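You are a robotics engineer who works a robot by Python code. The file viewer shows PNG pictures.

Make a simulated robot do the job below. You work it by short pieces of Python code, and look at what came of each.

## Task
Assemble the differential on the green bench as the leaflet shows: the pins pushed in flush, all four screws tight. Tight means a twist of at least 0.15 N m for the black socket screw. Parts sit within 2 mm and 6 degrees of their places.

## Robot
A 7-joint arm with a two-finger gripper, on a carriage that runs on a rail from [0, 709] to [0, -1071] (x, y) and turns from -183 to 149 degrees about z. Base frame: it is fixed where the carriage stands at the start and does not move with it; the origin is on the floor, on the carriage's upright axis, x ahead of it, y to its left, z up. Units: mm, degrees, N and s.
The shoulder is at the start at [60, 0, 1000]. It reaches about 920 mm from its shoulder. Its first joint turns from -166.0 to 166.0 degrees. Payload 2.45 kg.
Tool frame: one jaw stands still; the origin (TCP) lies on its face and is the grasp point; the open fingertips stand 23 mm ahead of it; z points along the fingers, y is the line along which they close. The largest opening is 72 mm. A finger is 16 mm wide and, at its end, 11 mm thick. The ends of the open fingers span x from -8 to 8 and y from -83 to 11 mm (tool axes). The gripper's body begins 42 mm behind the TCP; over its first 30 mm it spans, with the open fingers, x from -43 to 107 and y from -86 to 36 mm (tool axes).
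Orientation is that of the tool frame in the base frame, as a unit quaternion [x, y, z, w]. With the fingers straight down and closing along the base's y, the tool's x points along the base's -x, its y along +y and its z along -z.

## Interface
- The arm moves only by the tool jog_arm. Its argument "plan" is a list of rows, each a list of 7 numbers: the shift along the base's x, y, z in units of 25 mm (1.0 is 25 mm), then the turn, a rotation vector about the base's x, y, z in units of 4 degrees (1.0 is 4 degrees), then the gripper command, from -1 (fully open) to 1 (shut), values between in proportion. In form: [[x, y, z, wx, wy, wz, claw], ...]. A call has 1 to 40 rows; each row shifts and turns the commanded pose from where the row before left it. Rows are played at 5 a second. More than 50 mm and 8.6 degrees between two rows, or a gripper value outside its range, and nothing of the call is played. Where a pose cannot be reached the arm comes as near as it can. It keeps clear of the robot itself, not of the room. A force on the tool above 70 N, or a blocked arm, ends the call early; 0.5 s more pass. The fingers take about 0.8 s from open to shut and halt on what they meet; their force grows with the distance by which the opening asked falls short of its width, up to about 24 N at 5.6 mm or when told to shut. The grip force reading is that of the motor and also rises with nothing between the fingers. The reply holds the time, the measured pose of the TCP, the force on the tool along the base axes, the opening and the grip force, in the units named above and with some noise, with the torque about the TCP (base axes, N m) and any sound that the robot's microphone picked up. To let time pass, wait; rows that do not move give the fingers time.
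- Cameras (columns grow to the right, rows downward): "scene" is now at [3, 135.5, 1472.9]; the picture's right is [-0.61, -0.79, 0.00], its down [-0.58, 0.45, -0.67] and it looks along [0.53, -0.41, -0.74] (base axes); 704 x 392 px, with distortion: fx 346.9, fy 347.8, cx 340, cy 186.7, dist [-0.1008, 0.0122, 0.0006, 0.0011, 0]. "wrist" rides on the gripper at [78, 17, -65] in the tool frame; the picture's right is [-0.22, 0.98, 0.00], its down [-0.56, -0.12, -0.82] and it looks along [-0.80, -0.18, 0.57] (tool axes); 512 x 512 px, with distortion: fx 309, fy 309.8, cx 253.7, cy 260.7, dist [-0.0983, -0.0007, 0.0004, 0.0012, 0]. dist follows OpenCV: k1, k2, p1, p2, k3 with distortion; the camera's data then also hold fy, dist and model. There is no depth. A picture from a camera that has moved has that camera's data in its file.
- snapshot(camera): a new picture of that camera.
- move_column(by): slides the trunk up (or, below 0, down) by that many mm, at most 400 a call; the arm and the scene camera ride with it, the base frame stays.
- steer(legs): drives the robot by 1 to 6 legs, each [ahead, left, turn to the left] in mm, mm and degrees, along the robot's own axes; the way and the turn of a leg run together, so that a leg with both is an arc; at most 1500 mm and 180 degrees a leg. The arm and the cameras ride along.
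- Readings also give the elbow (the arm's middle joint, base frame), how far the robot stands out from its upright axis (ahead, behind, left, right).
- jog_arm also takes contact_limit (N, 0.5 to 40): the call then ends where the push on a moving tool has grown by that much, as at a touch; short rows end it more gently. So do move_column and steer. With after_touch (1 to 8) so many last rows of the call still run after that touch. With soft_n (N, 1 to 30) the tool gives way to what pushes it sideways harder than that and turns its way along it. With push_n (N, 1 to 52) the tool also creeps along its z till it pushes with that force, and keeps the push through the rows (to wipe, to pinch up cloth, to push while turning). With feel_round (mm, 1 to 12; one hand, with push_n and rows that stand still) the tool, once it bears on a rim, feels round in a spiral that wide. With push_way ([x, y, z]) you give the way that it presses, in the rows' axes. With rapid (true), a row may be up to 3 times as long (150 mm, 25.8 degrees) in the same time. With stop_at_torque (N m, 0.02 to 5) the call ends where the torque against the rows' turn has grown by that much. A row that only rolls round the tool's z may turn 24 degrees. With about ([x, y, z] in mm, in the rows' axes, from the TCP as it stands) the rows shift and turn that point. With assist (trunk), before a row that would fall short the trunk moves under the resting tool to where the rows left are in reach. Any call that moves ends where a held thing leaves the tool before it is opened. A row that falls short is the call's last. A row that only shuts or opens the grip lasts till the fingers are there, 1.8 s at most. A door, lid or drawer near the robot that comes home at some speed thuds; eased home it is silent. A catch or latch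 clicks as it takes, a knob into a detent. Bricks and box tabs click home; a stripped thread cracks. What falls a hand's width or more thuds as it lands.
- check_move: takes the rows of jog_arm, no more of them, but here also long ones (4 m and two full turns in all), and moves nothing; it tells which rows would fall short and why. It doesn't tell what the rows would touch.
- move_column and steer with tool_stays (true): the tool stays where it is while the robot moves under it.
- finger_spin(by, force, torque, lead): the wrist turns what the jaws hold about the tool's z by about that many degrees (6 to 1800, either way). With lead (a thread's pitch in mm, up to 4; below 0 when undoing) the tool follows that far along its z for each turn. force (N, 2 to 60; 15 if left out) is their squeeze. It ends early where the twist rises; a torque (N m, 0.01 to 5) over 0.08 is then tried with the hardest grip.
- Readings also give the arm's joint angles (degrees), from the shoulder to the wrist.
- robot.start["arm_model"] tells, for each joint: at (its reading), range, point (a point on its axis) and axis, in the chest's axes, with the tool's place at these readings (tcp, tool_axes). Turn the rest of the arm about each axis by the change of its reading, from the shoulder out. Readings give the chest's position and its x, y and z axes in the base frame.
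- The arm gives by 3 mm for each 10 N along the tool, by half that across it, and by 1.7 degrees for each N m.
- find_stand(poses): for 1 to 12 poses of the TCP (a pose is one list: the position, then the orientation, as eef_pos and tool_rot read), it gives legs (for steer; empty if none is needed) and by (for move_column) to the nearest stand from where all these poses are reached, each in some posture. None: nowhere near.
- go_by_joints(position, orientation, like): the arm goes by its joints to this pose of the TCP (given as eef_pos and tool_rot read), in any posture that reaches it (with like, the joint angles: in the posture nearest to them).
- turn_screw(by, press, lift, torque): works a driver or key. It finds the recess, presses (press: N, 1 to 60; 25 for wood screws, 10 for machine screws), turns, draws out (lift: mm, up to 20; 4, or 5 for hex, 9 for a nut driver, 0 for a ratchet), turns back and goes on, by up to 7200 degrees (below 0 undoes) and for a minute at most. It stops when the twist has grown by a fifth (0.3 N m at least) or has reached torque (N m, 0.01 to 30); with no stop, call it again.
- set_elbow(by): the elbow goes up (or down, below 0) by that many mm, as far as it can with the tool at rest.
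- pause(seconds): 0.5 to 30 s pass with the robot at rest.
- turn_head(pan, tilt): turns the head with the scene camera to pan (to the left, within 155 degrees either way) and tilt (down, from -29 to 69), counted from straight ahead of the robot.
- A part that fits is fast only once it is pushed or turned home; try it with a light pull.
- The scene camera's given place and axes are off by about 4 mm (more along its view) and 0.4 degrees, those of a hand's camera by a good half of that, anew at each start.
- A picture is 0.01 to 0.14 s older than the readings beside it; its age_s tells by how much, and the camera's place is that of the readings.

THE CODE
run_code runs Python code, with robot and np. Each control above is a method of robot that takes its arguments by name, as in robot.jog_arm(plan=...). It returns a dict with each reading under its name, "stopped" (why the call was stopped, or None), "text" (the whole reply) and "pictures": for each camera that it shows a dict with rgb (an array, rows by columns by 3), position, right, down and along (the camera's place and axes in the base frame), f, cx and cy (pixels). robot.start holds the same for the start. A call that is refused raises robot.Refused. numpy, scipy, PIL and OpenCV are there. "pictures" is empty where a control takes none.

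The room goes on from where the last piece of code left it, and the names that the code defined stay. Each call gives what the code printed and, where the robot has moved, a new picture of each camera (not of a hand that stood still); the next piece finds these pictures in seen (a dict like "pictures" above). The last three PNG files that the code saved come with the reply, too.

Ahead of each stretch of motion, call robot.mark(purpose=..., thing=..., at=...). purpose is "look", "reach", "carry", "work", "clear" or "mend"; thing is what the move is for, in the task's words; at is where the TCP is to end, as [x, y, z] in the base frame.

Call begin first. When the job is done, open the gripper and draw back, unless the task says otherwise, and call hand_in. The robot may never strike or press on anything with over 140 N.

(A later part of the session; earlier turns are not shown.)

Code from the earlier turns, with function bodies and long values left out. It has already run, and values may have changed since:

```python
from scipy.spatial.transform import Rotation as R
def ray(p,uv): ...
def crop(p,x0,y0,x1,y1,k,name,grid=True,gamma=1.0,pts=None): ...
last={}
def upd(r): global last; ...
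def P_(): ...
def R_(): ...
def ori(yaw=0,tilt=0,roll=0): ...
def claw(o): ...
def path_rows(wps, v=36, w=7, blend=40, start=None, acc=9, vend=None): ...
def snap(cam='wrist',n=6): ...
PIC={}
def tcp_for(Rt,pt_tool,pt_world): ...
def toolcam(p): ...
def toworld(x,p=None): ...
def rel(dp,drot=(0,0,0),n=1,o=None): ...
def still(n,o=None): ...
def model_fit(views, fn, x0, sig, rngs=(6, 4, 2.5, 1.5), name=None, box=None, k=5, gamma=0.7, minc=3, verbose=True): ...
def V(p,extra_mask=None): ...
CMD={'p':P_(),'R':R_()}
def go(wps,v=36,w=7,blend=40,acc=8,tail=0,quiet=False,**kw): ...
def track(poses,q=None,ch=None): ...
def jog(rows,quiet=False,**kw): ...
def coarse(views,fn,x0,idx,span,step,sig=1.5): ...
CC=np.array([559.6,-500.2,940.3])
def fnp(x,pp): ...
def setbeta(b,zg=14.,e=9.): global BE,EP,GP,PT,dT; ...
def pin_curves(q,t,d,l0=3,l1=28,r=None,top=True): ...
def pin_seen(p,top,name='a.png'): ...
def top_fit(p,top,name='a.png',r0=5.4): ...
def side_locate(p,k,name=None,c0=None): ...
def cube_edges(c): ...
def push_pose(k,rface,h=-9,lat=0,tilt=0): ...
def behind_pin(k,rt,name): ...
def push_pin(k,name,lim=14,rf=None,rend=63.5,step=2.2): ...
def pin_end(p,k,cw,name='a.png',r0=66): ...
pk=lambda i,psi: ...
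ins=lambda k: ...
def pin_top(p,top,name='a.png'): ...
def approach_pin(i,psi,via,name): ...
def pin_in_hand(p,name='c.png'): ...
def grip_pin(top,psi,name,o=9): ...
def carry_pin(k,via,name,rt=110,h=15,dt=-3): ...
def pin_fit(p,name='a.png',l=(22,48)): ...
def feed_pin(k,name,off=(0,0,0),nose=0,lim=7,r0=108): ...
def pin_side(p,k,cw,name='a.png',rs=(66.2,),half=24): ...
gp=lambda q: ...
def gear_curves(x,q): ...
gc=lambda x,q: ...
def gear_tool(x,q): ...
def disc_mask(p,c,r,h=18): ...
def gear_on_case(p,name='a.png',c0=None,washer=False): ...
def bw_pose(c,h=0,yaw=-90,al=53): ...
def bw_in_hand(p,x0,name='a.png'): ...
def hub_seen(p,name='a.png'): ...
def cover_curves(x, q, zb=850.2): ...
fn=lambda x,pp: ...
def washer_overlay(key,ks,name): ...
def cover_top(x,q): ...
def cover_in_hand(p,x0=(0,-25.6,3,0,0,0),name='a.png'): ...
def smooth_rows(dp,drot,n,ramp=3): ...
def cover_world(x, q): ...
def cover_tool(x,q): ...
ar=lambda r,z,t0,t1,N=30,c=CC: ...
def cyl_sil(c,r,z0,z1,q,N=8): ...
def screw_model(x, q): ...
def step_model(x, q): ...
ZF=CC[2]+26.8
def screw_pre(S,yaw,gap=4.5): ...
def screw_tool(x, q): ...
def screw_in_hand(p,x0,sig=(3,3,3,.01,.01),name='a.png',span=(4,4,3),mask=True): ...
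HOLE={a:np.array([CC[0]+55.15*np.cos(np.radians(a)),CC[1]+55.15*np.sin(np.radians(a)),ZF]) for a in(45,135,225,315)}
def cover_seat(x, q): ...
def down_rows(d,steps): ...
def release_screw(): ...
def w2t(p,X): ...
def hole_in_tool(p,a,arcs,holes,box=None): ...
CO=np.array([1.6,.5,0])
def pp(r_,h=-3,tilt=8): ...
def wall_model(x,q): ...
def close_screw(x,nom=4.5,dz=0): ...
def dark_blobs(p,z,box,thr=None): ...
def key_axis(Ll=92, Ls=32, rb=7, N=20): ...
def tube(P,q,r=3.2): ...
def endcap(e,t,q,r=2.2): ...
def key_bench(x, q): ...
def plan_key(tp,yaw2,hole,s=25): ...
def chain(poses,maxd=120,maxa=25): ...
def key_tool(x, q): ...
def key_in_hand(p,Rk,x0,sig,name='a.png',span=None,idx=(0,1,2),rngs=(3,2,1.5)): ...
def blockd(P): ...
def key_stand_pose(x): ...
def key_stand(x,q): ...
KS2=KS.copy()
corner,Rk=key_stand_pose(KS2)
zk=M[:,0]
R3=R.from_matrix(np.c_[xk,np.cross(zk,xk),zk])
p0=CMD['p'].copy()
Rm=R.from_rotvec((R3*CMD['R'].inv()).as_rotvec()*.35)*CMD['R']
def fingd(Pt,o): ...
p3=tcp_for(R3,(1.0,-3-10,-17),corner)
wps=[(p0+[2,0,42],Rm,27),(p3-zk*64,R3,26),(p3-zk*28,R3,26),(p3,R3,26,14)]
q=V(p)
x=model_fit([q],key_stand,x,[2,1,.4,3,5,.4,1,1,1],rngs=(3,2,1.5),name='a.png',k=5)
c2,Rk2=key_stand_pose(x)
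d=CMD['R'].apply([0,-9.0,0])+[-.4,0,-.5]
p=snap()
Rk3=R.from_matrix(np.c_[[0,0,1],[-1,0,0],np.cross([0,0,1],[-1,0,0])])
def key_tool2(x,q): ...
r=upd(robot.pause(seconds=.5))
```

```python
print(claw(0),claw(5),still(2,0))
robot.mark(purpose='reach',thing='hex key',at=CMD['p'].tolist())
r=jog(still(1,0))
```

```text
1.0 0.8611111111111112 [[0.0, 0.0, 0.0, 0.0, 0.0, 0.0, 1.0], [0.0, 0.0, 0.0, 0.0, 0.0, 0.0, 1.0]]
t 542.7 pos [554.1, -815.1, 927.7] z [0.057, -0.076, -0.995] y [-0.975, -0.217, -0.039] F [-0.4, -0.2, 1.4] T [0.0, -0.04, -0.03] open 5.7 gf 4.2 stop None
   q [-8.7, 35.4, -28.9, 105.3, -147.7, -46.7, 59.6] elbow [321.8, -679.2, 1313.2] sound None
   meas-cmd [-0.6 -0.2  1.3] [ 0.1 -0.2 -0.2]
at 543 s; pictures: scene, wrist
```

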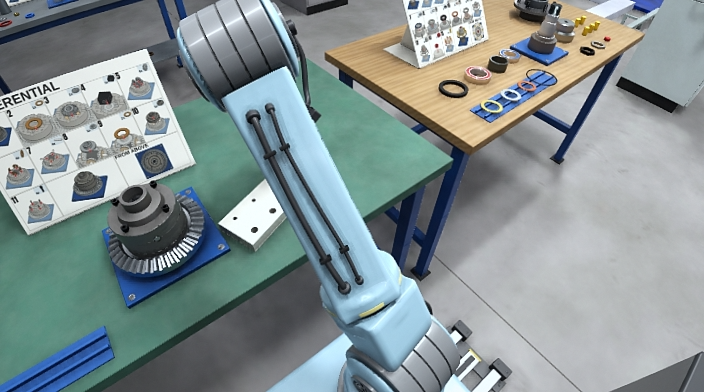

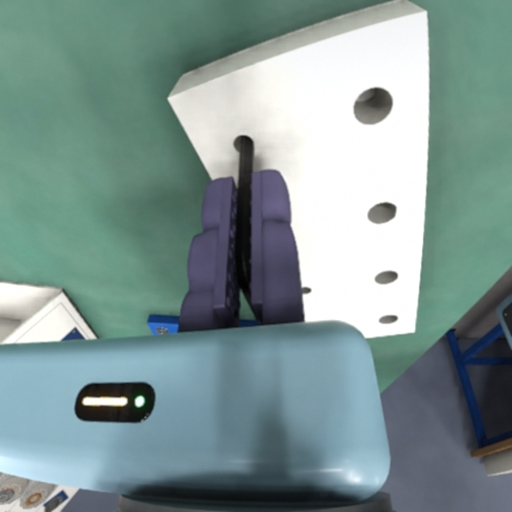

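```python
robot.mark(purpose='mend',thing='hex key',at=CMD['p'].tolist())
r=jog(still(1,11)+still(2,0))
p=snap();PIC['w163']=p
crop(p,190,110,310,335,5,'a.png',gamma=.7)
```

```text
t 543.9 pos [554.1, -815.0, 927.6] z [0.057, -0.076, -0.995] y [-0.975, -0.217, -0.039] F [0.1, -0.3, -0.8] T [0.04, 0.02, 0.0] open 5.7 gf 23.9 stop None
   q [-8.7, 35.4, -28.9, 105.4, -147.7, -46.7, 59.6] elbow [321.8, -679.2, 1313.2] sound None
   meas-cmd [-0.6 -0.1  1.2] [ 0.1 -0.2 -0.2]
at 544 s; pictures: scene, wrist, a.png
```

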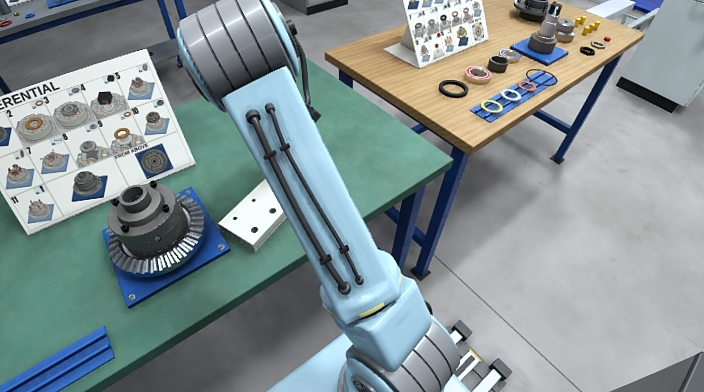

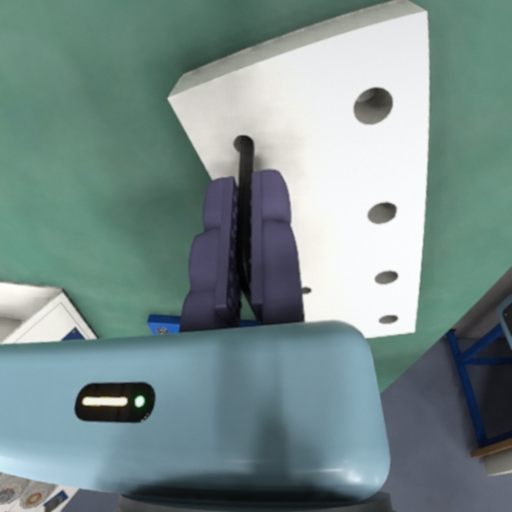

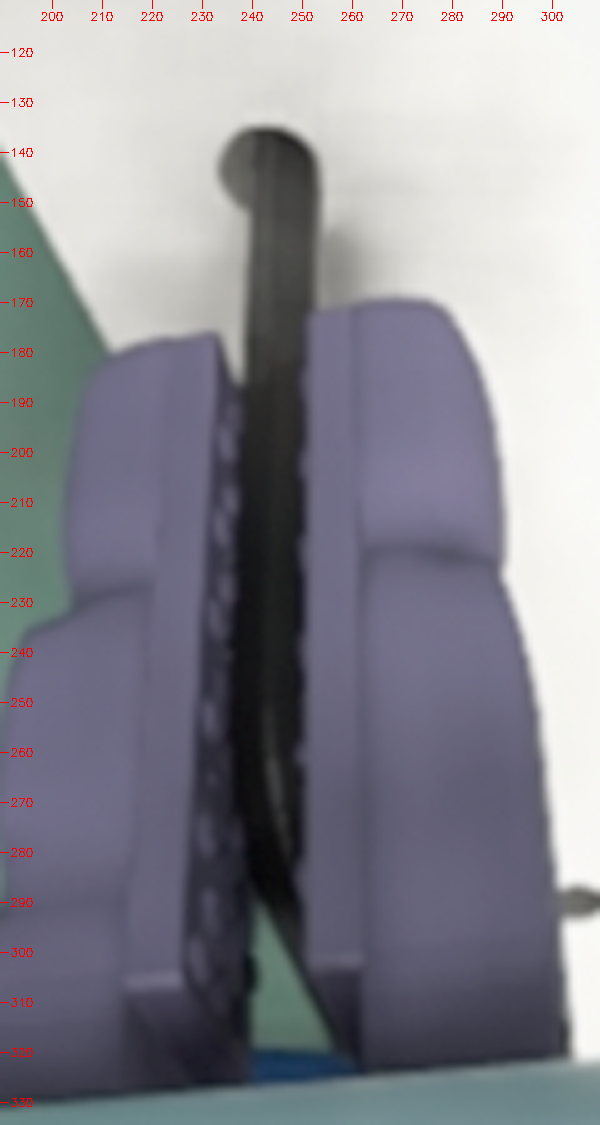

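```python
KG=(CMD['p'].copy(),CMD['R'])
CMD['p']=CMD['p']+[0,0,.8]
KT=np.array([1.0,-2.9,73.4]);zt=CMD['R'].apply([0,0,1]);p0=CMD['p'].copy()
YW=102;Rt=ori(YW)
def over(a,h,Rt,off=(0,0,0)): return tcp_for(Rt,KT,HOLE[a]+CO+off+[0,0,13+h])
ph=over(315,6,Rt)
wps=[(p0-zt*34,CMD['R'],0),(np.array([575,-690,1050]),Rt,0),(ph+[-2,-14,26],Rt,0),(ph+[0,0,12],Rt,0),(ph,Rt,0,10)]
rows,o=path_rows(wps,32,7,16,(CMD['p'],CMD['R']),7)
ex=[];pq=ph
for a in(135,225,45): ex+=rel(over(a,6,Rt)-pq,n=1,o=0);pq=over(a,6,Rt)
t=robot.check_move(plan=rows+ex)['text'];print(len(rows),t)
track([w[:2] for w in wps]+[(over(a,6,Rt),Rt) for a in(135,225,45)])
```

```text
16 every row is in reach
[ 553. -812.  961.] [ -10.   32.  -30.  104. -149.  -52.   64.] err 0.0 elbow [ 303. -677. 1327.] wrist [ 543. -798. 1142.]
[ 575 -690 1050] [ -18.   27.  -24.   92. -147.  -74.   89.] err 0.0 elbow [ 272. -648. 1345.] wrist [ 575. -690. 1232.]
[ 595. -552. 1086.] [ -26.   31.  -18.   78. -146.  -86.  111.] err 0.0 elbow [ 279. -604. 1330.] wrist [ 595. -552. 1267.]
[ 597. -538. 1072.] [ -27.   32.  -17.   79. -147.  -84.  112.] err 0.0 elbow [ 284. -598. 1325.] wrist [ 597. -538. 1253.]
[ 597. -538. 1060.] [ -27.   33.  -16.   80. -148.  -81.  111.] err 0.0 elbow [ 287. -598. 1323.] wrist [ 597. -538. 1241.]
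[ 519. -460. 1060.] [ -37.   26.  -13.   90. -152.  -76.  121.] err 0.0 elbow [ 235. -580. 1348.] wrist [ 519. -460. 1241.]
[ 519. -538. 1060.] [ -29.   22.  -14.   97. -154.  -72.  112.] err 0.0 elbow [ 226. -616. 1363.] wrist [ 519. -538. 1241.]
[ 597. -460. 1060.] [ -30.   36.  -10.   72. -149.  -85.  122.] err 0.0 elbow [ 297. -572. 1306.] wrist [ 597. -460. 1241.]
at 544 s; pictures: scene, wrist
```

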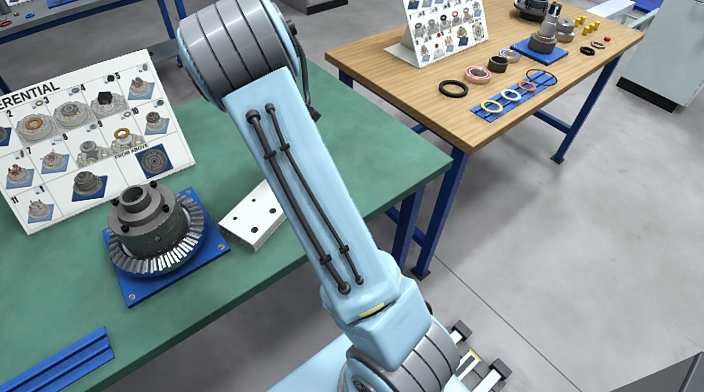

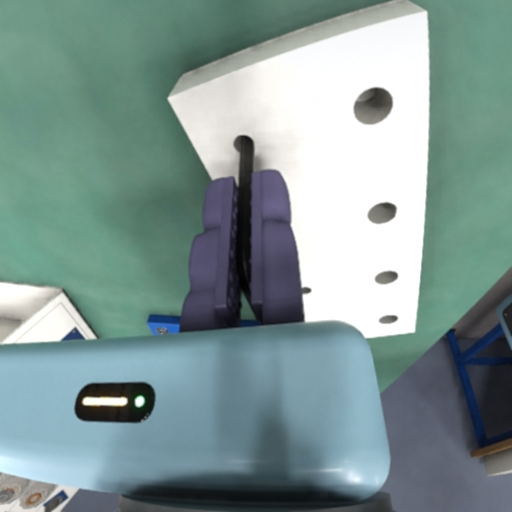

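```python
YW=225;Rt=ori(YW);ph=over(315,6,Rt)
wps=[(p0-zt*34,CMD['R'],0),(np.array([572,-720,1035]),ori(145),0),(ph+[-4,-25,30],ori(215),0),(ph+[0,0,12],Rt,0),(ph,Rt,0,10)]
rows,o=path_rows(wps,30,8.2,16,(CMD['p'],CMD['R']),7)
t=robot.check_move(plan=rows)['text'];print(len(rows),t)
if 'every row' in t:
    robot.mark(purpose='carry',thing='hex key',at=ph.tolist())
    r=jog(rows)
    p=snap();PIC['w164']=p
    print(last["joints allow a turn about the tool's z of"])
    crop(p,195,70,295,190,9,'a.png',gamma=.55)
```

```text
20 every row is in reach
t 548.4 pos [601.6, -541.2, 1059.3] z [-0.001, 0.002, -1.0] y [0.707, -0.707, -0.002] F [-0.5, 0.2, -0.5] T [0.01, 0.02, 0.0] open 5.7 gf 23.1 stop None
   q [-23.5, 32.7, -12.0, 78.9, -149.6, -82.0, -10.6] elbow [292.4, -603.9, 1322.6] sound None
   meas-cmd [ 0.1  0.3 -0.2] [0.1 0.  0. ]
[200.0, -170.0]
at 548 s; pictures: scene, wrist, a.png
```

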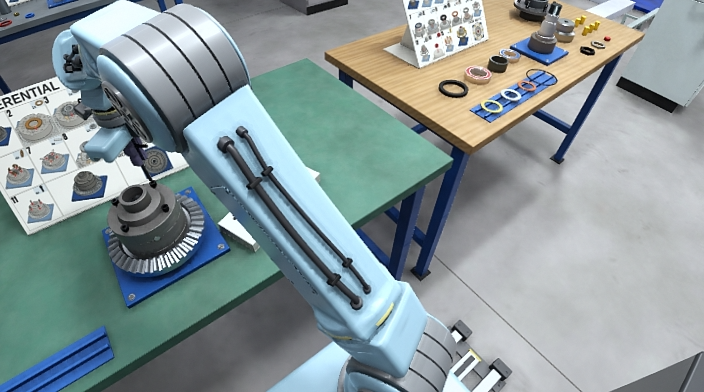

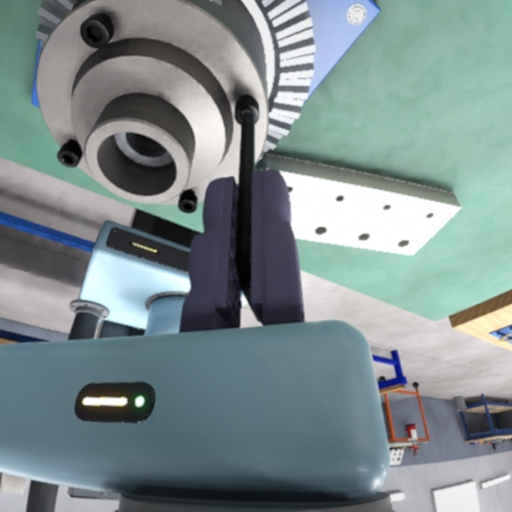

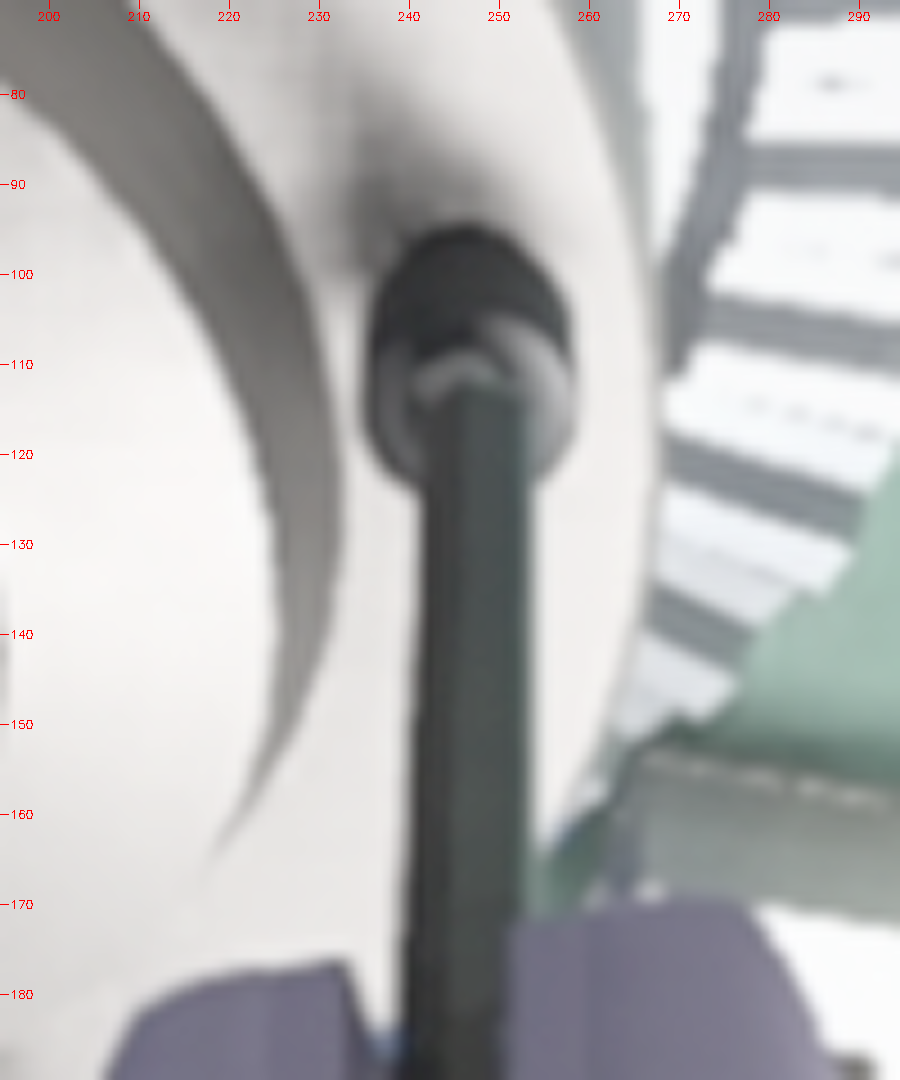

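```python
t_=toolcam(p)
def on_tz(uv,z):
    d_=ray(t_,uv);d_=d_[1] if isinstance(d_,tuple) else d_
    return t_['position']+d_*(z-t_['position'][2])/d_[2]
print('tip near edge',on_tz((247.5,112.2),73.4),'sides',on_tz((241.5,120),73.4),on_tz((253.5,118),73.4))
def head_model(c,q,ztop):
    cs,a0=cyl_sil(c,6.25,ztop-1.2,ztop-7,q,5)
    ar=lambda r,z,t0,t1,N=10:np.array([[c[0]+r*np.cos(a0+t),c[1]+r*np.sin(a0+t),z] for t in np.radians(np.linspace(t0,t1,N))])
    return cs,ar
def asm_model(x,q):
    # cx,cy,dz, then head heights for 45,135,225,315
    c=np.array([x[0],x[1],0.]);zf=ZF+x[2];v=q['position'][:2]-c[:2];a0=np.degrees(np.arctan2(v[1],v[0]))
    ar=lambda r,z,t0,t1,N=20:np.array([c+[r*np.cos(t),r*np.sin(t),z] for t in np.radians(np.linspace(t0,t1,N))])
    cs=[(ar(19.41,zf+39.57,0,355,48),0),(ar(46,zf,a0-65,a0+65,30),0),(ar(42.25,zf+12.15,a0-75,a0+75,30),0)]
    for i,a in enumerate((45,135,225,315)):
        if a not in q['heads']: continue
        h=c+55.15*np.array([np.cos(np.radians(a)),np.sin(np.radians(a)),0])+[x[7+2*i],x[8+2*i],0];zt_=zf+x[3+i]
        s,f=head_model(h,q,zt_);cs+=s+[(f(6.25,zt_-8,-75,75,12),0)]
        cs+=[(f(5.9,zt_,105,140,4),0),(f(5.9,zt_,220,255,4),0)] if a==q.get('under') else [(f(5.9,zt_,105,255,12),0)]
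    return cs
HH=dict(zip((45,135,225,315),[13.]*4))
def asm_fit(p,heads,under=None,name='a.png',hh=None):
    q=V(p);q['heads']=heads;q['under']=under;hh=hh or HH
    x0=[CC[0]+CO[0],CC[1]+CO[1],0]+[hh[a] for a in(45,135,225,315)]+[0]*8
    x=coarse([q],asm_model,x0,[0,1,2],(3,3,3),.5)
    for i,a in enumerate((45,135,225,315)):
        if a in heads: x=coarse([q],asm_model,x,[3+i],(5,),.5,sig=1.)
    x=model_fit([q],asm_model,x,[3,3,3]+[3]*4+[.3]*8,rngs=(3,2,1.5),name=name,k=5,verbose=False)
    out={}
    for i,a in enumerate((45,135,225,315)):
        if a in heads:
            h=np.array([x[0]+55.15*np.cos(np.radians(a))+x[7+2*i],x[1]+55.15*np.sin(np.radians(a))+x[8+2*i],ZF+x[2]+x[3+i]]);out[a]=w2t(p,h)
            print(a,'height',round(x[3+i],2),'off',np.round(x[7+2*i:9+2*i],2),'in tool',np.round(out[a],1))
    print('case',np.round(x[:3]-[CC[0],CC[1],0],2));return out,x
out,x=asm_fit(p,[45,135,225,315],315)
```

```text
tip near edge [ 4.1 -2.1 73.4] sides [ 0.7 -5.9 73.4] [ 0.5  0.1 73.4]
45 height 13.95 off [-0.1 -0.5] in tool [ 54.7 -59.   79.3]
135 height 13.67 off [-0.1 -0.4] in tool [  -0.4 -114.3   79.5]
225 height 13.76 off [ 0.1 -0.3] in tool [-55.3 -59.1  79.4]
315 height 15.04 off [ 0.3 -0.4] in tool [-0.1 -3.7 78.1]
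case [ 0.6 -0.6 -0.2]
at 548 s; pictures: a.png
```

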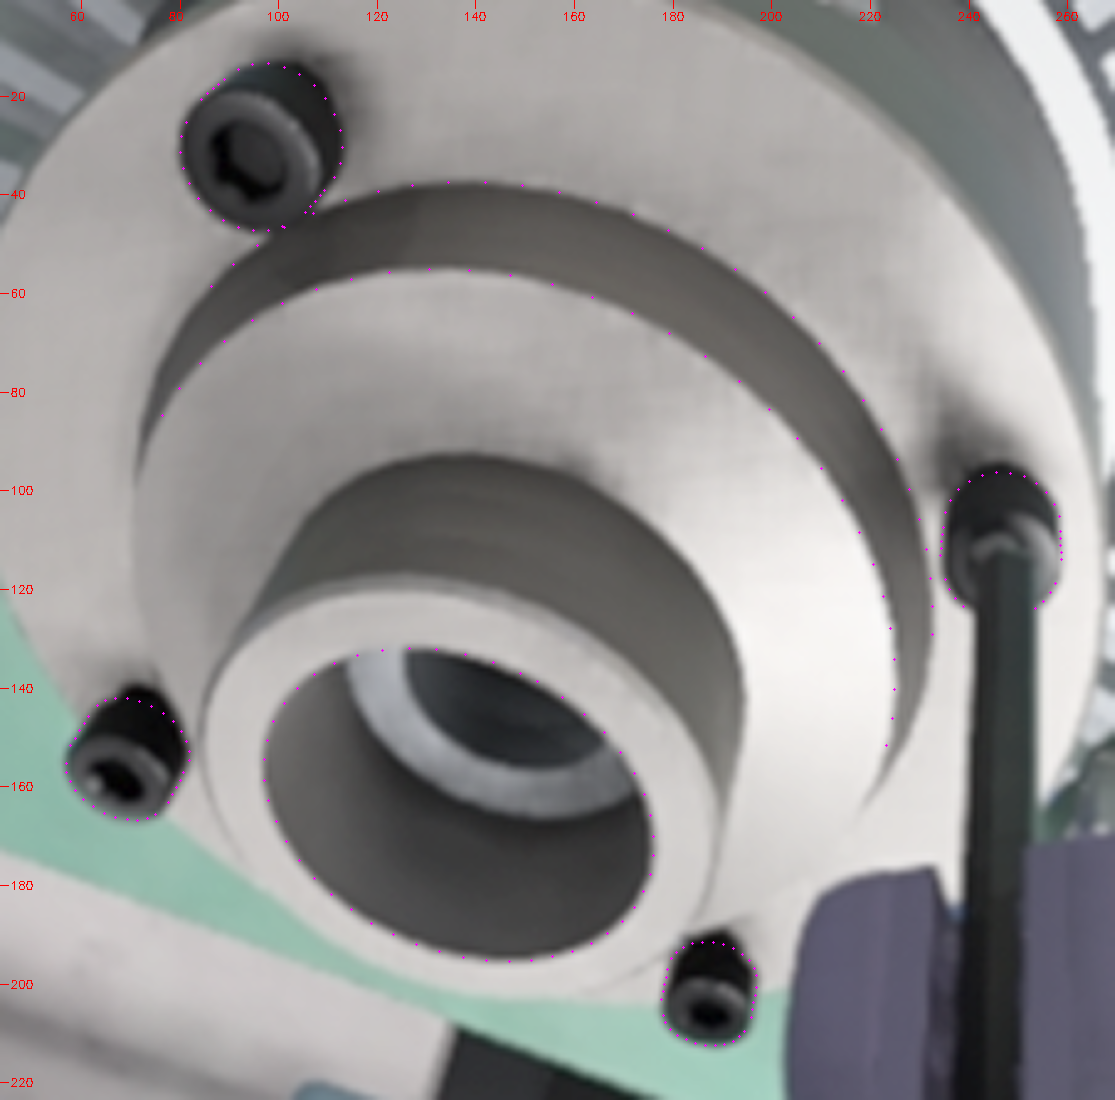

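```python
robot.mark(purpose='work',thing='black socket screw',at=(CMD['p']+[0,0,-15]).tolist())
r=upd(robot.turn_screw(by=2400,press=10,lift=5,torque=.22));print(r['text'])
p=snap();PIC['w165']=p
crop(p,195,70,295,190,9,'b.png',gamma=.55)
```

```text
time: 610.9
eef_pos: [602.1, -539.0, 1055.2]
tool_rot: [0.955, 0.295, -0.017, 0.019]
ft_force: [0.9, -0.4, -0.2]
mean force: [-0.02, 0.02, 3.7]
torque: [0.04, -0.04, -0.03]
opening: 5.7
grasp_force: 24.0
joint angles: [-32.2, 35.3, -25.3, 77.9, -142.8, -85.0, -2.9]
elbow: [293.4, -573.2, 1314.1]
trunk travel left (down, up): [-484.0, 106.0]
robot x, y, heading: [-1.7, -700.5, 0.1]
stands out: [706.0, 228.0, 1619.0, 582.0]
chest position: [-1.4, -700.2, 1000.4]
chest axes: [[1.0, 0.0001, 0.0001], [-0.0001, 1.0, 0.0], [-0.0001, 0.0, 1.0]]
head pan, tilt: [-37.9, 47.7]
turned: 0.0
stopped: the bit has found no recess
at 611 s; pictures: scene, wrist, b.png
```

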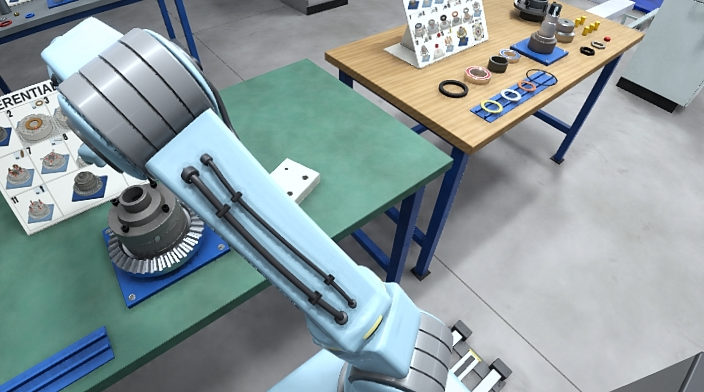

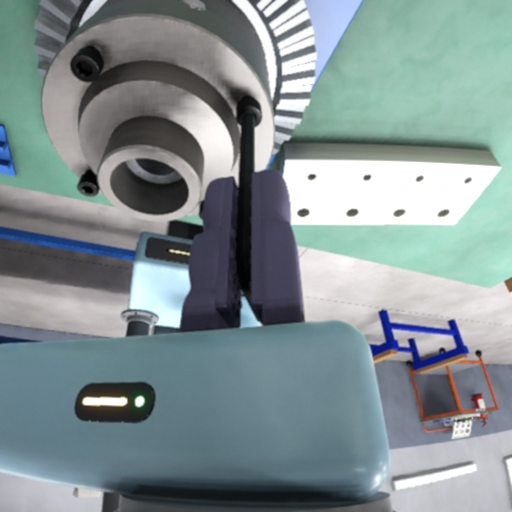

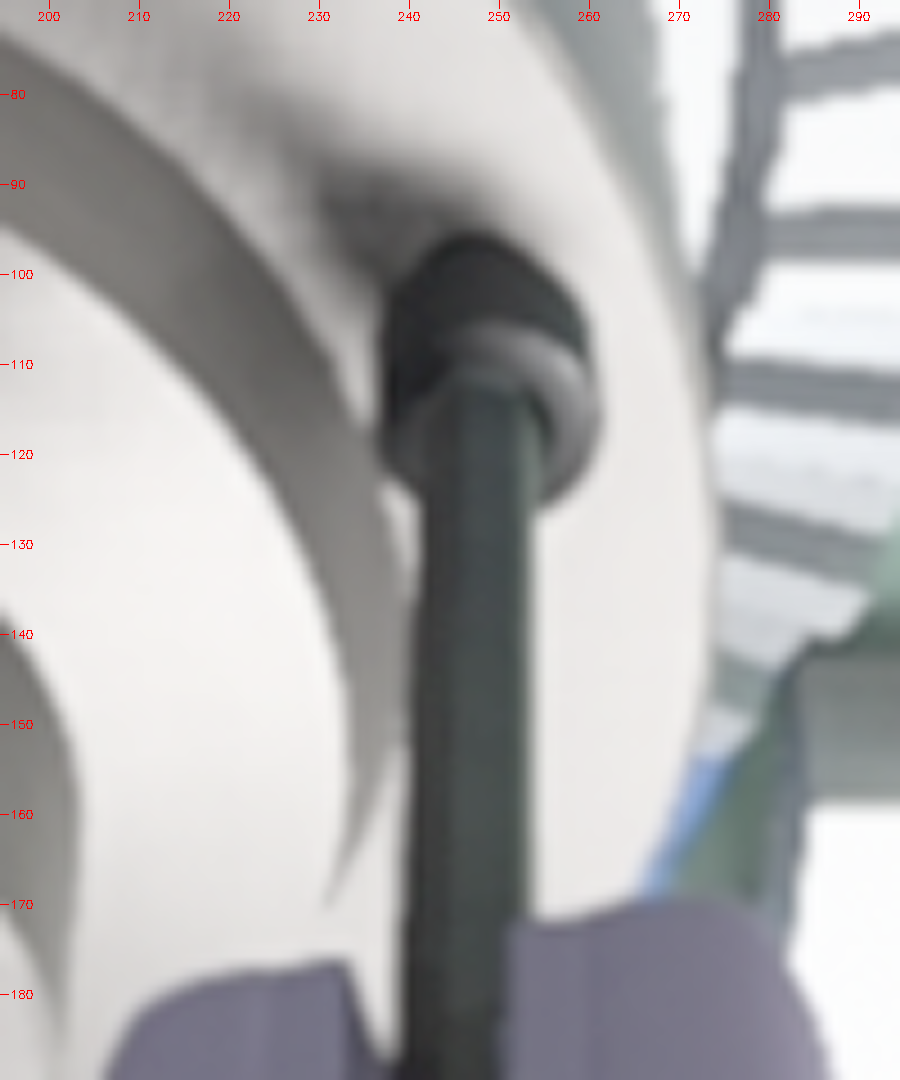

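```python
out,x=asm_fit(p,[45,135,315],315)
print(R_().apply([0,0,1]),toworld([.7,-2.9,73.4])-HOLE[315]-CO)
p2=snap(n=12);crop(p2,228,88,270,135,22,'b.png',gamma=.45)
crop(PIC['w164'],228,88,270,135,22,'c.png',gamma=.45)
```

```text
45 height 13.63 off [-0.2 -0.6] in tool [ 44.5 -66.8  70.7]
135 height 13.7 off [-0.1 -0.4] in tool [ -19.7 -110.9   72.4]
315 height 14.53 off [ 0.2 -0.5] in tool [ 1.1 -2.2 73.6]
case [-1.2  0.5 -0.8]
[-0. -0. -1.] [-0.7 -0.9 14.7]
at 611 s; pictures: a.png, b.png, c.png
```

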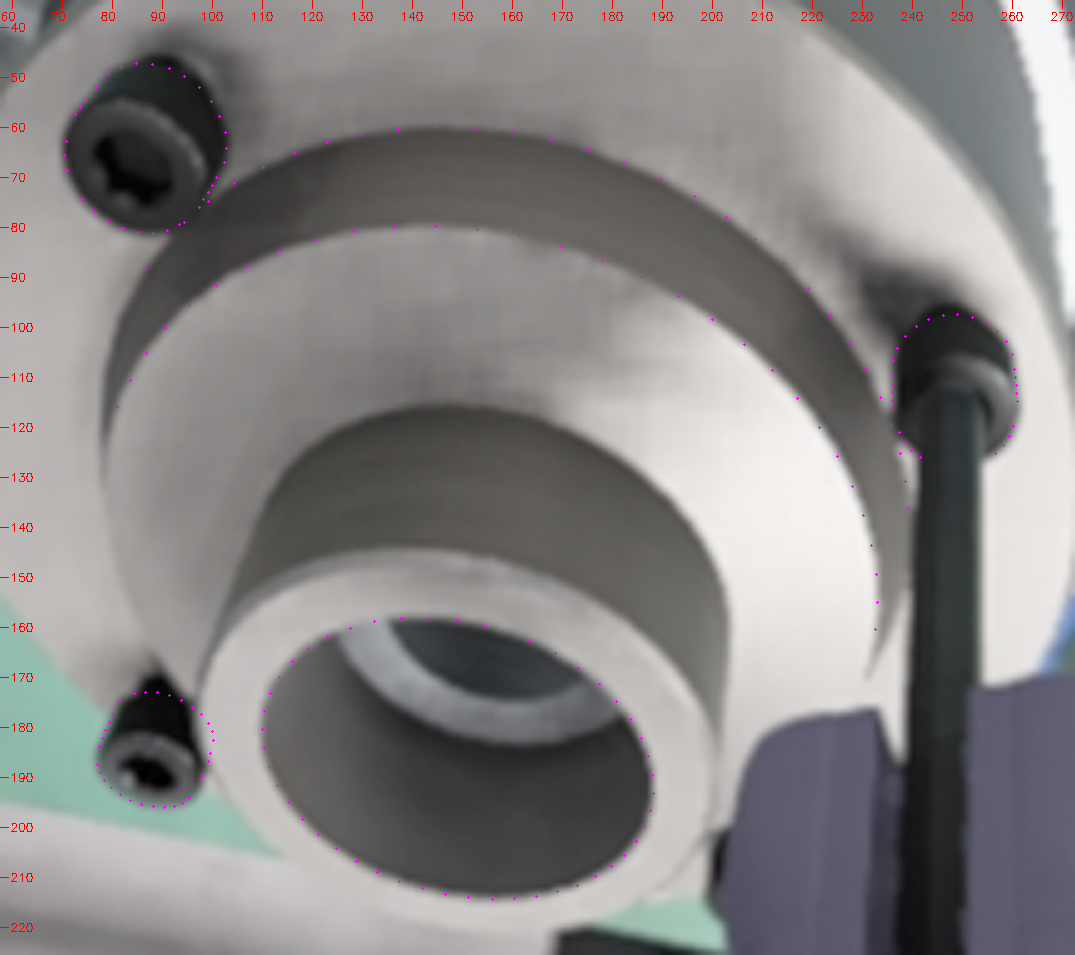

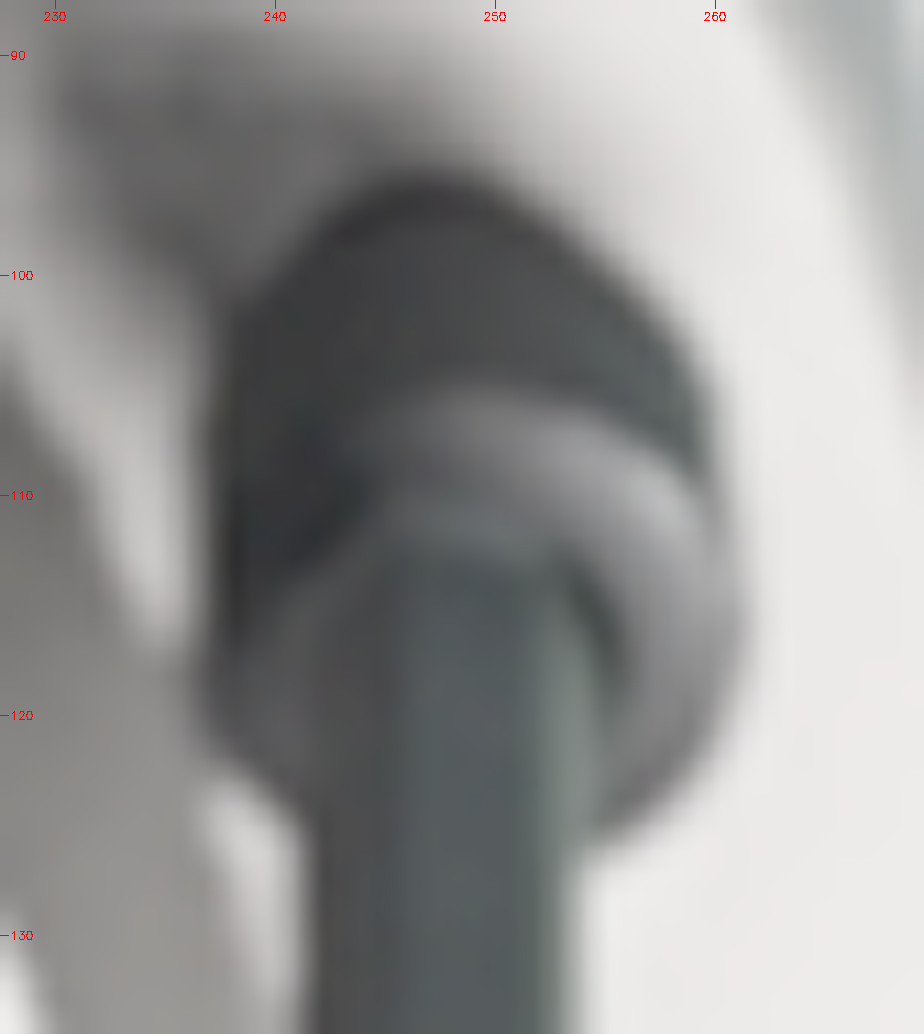

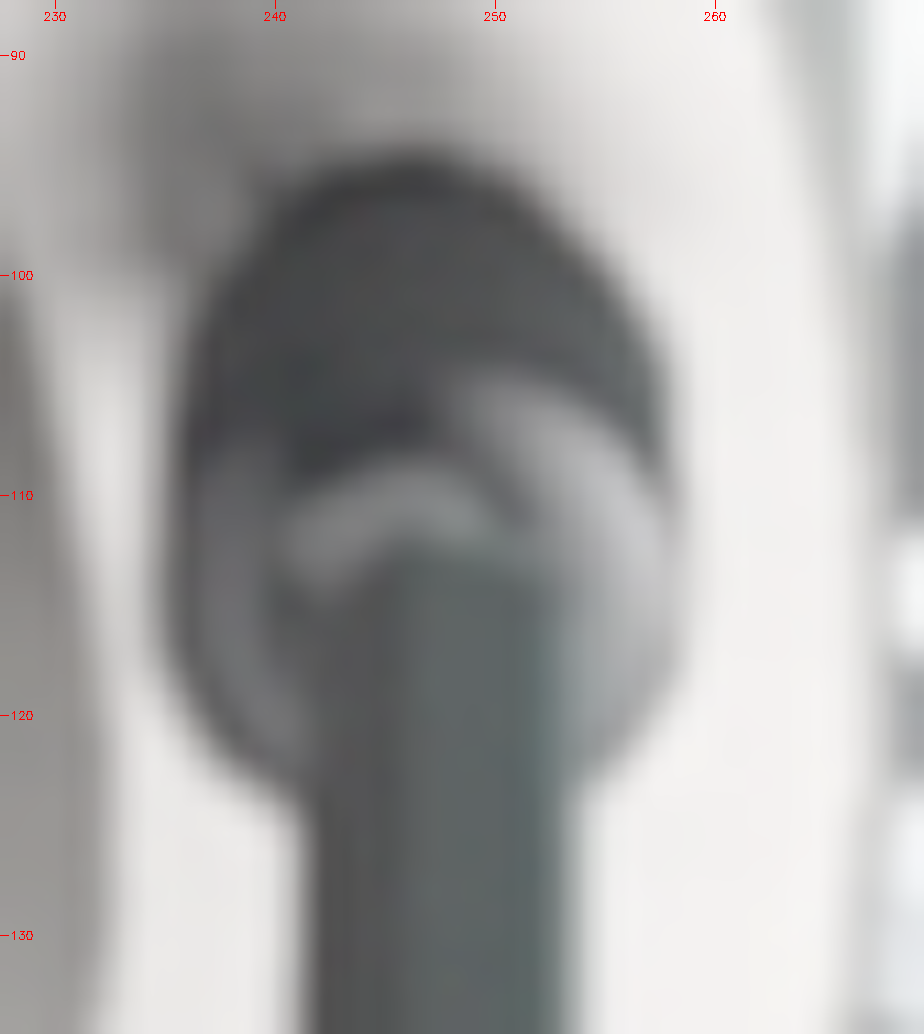

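```python
CMD.update(p=P_(),R=R_());KT=np.array([.7,-2.9,73.4])
robot.mark(purpose='mend',thing='black socket screw',at=(CMD['p']+[0,0,-5]).tolist())
r=jog(still(3,0),push_n=6,push_way=[0,0,-1],feel_round=2);print(r['text'])
p=snap(n=10);PIC['w166']=p
out,x=asm_fit(p,[45,135,315],315)
crop(p,228,88,270,135,22,'b.png',gamma=.45)
```

```text
t 623.9 pos [602.3, -536.4, 1050.4] z [-0.019, -0.06, -0.998] y [0.563, -0.826, 0.039] F [-1.1, -1.7, 0.6] T [-0.05, 0.05, 0.03] open 5.7 gf 23.9 stop stopped in row 3: it sank and bears again, or is held from two sides; the commanded pose is now the measured one
   q [-33.1, 36.1, -26.2, 77.9, -142.9, -84.5, -3.0] elbow [291.2, -567.7, 1306.1] sound None
   meas-cmd [0. 0. 0.] [0. 0. 0.]
time: 623.9
eef_pos: [602.3, -536.4, 1050.4]
tool_rot: [0.955, 0.294, -0.018, 0.026]
ft_force: [-1.1, -1.7, 0.6]
mean force: [0.65, -0.52, 5.56]
torque: [-0.05, 0.05, 0.03]
opening: 5.7
grasp_force: 23.9
joint angles: [-33.1, 36.1, -26.2, 77.9, -142.9, -84.5, -3.0]
elbow: [291.2, -567.7, 1306.1]
joints allow a turn about the tool's z of: [190.0, -180.0]
the tool went since the first touch: [1.5, 1.6, -5.3]
trunk travel left (down, up): [-484.0, 106.0]
robot x, y, heading: [-1.7, -700.6, 0.1]
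stands out: [707.0, 228.0, 1619.0, 582.0]
chest position: [-1.5, -700.4, 1000.5]
chest axes: [[1.0, 0.0001, 0.0001], [-0.0001, 1.0, 0.0002], [-0.0001, -0.0002, 1.0]]
head pan, tilt: [-37.9, 47.7]
stopped in row 3: it sank and bears again, or is held from two sides; the commanded pose is now the measured one
45 height 13.75 off [-0.1 -0.5] in tool [ 42.7 -66.8  64.3]
135 height 14.12 off [-0.1 -0.5] in tool [ -21.7 -110.8   65.6]
315 height 14.22 off [ 0.3 -0.5] in tool [-0.8 -2.2 68.6]
case [-0.4 -0.7  0.1]
at 624 s; pictures: scene, wrist, a.png, b.png
```

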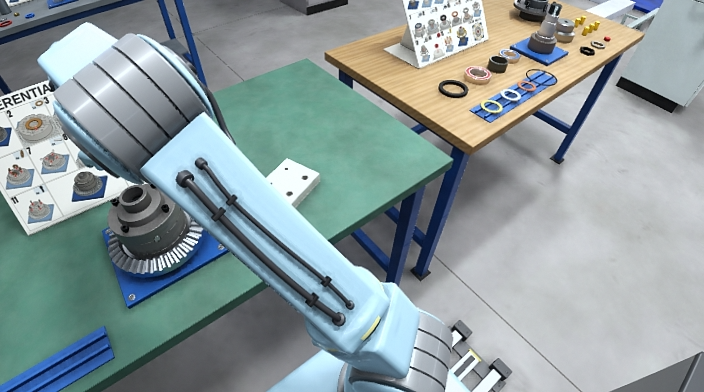

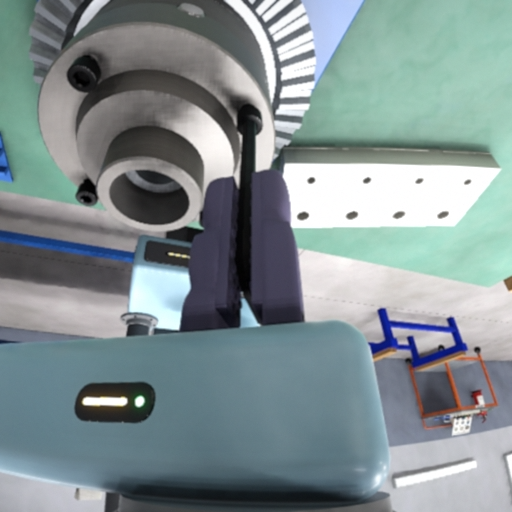

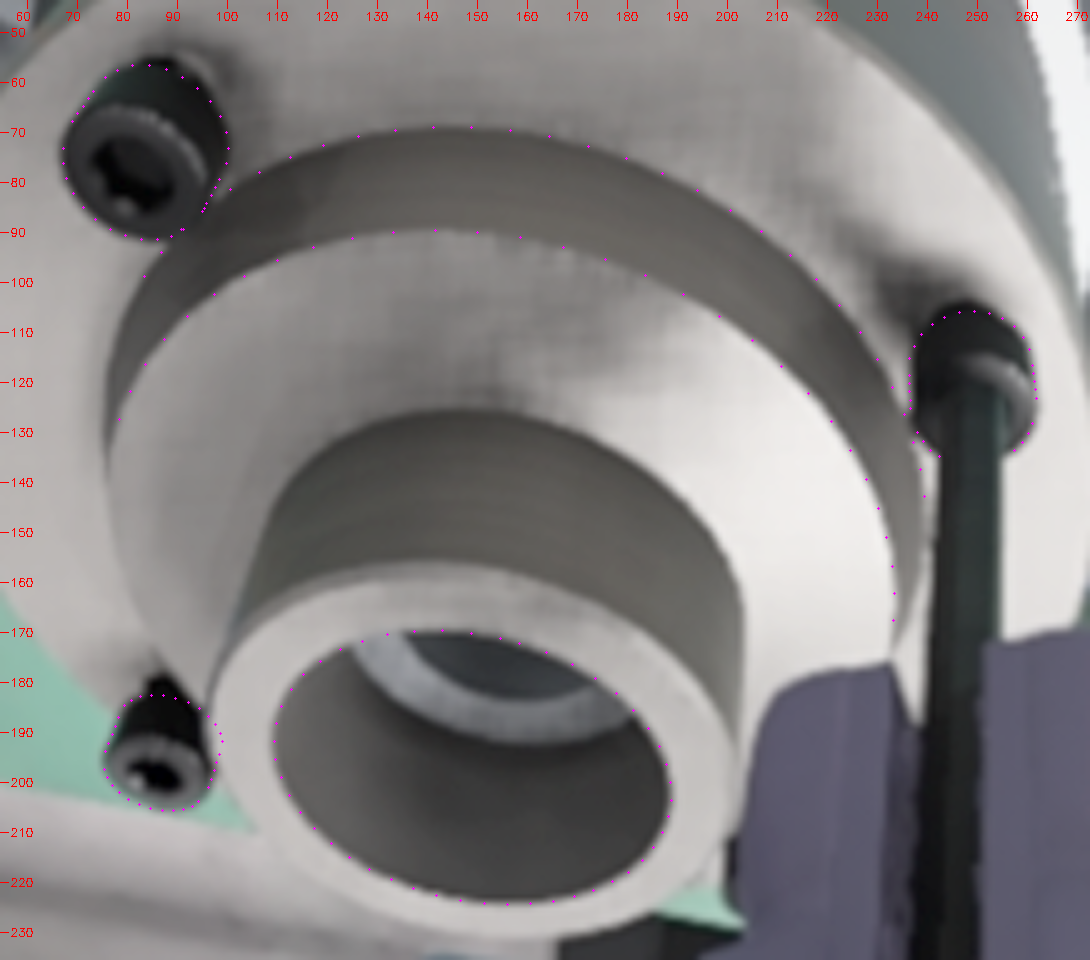

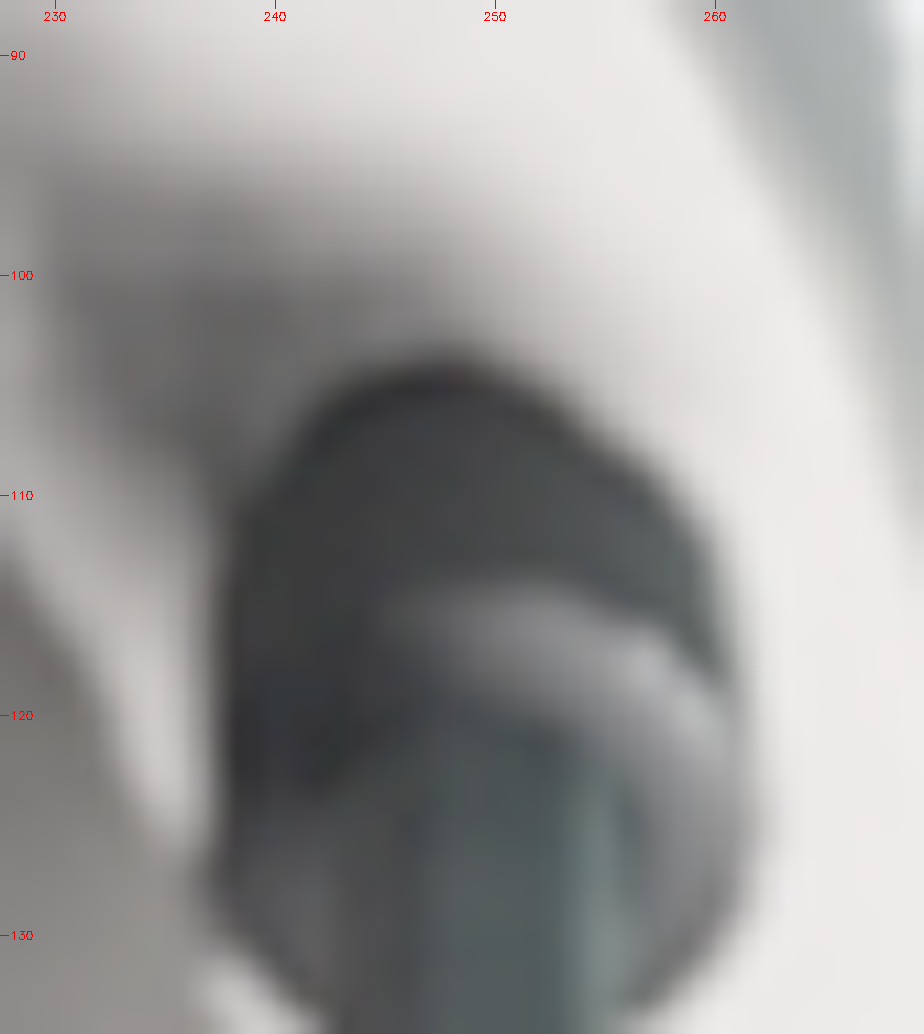

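```python
def yaw_of(Rr):
    v=Rr.apply([0,1,0]);return np.degrees(np.arctan2(v[1],v[0]))-90
KT=np.array([-.9,-2.9,73.4]);KP_=np.array([-.9,-2.9,71.])
y0=yaw_of(CMD['R']);dr=np.degrees((ori(y0)*CMD['R'].inv()).as_rotvec());print(y0,dr)
rows=rel((0,0,0),dr,n=2,o=0)+sum([rel((0,0,0),(0,0,-a),o=0) for a in(8,16,22,22,22,22,22,20,12,4)],[])
robot.mark(purpose='work',thing='black socket screw',at=CMD['p'].tolist())
r=jog(rows,about=CMD['R'].apply(KP_).tolist(),push_n=5,push_way=[0,0,-1],stop_at_torque=.15);print(r['text'])
p=snap(n=10);PIC['w167']=p
out,x=asm_fit(p,[45,225,315],315)
crop(p,228,98,270,145,22,'b.png',gamma=.45)
```

```text
-145.72192023818286 [ 3.5 -1.1  0.1]
t 627.3 pos [596.5, -538.6, 1050.3] z [-0.0, -0.004, -1.0] y [-0.698, 0.716, -0.003] F [-0.8, 0.2, 4.6] T [0.01, 0.06, 0.02] open 5.7 gf 23.7 stop None
   q [-48.4, 42.9, -56.6, 81.2, -117.8, -89.5, 151.9] elbow [277.0, -501.4, 1284.8] sound None
   meas-cmd [0. 0. 0.] [0. 0. 0.]
time: 627.3
eef_pos: [596.5, -538.6, 1050.3]
tool_rot: [-0.377, 0.926, -0.002, -0.001]
ft_force: [-0.8, 0.2, 4.6]
torque: [0.01, 0.06, 0.02]
opening: 5.7
grasp_force: 23.7
joint angles: [-48.4, 42.9, -56.6, 81.2, -117.8, -89.5, 151.9]
elbow: [277.0, -501.4, 1284.8]
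joints allow a turn about the tool's z of: [20.0, -350.0]
trunk travel left (down, up): [-484.0, 106.0]
robot x, y, heading: [-1.7, -700.5, 0.1]
stands out: [667.0, 228.0, 1619.0, 582.0]
chest position: [-1.6, -700.3, 1000.6]
chest axes: [[1.0, 0.0002, 0.0003], [-0.0002, 1.0, 0.0001], [-0.0003, -0.0001, 1.0]]
head pan, tilt: [-37.9, 47.7]
45 height 12.35 off [-0. -0.] in tool [-56.5  53.4  68.5]
225 height 8.0 off [0. 0.] in tool [53.8 52.  73.4]
315 height 10.56 off [ 0.  -0.3] in tool [-1.9 -2.7 70.6]
case [ 1.9 -0.   0.5]
at 627 s; pictures: scene, wrist, a.png, b.png
```

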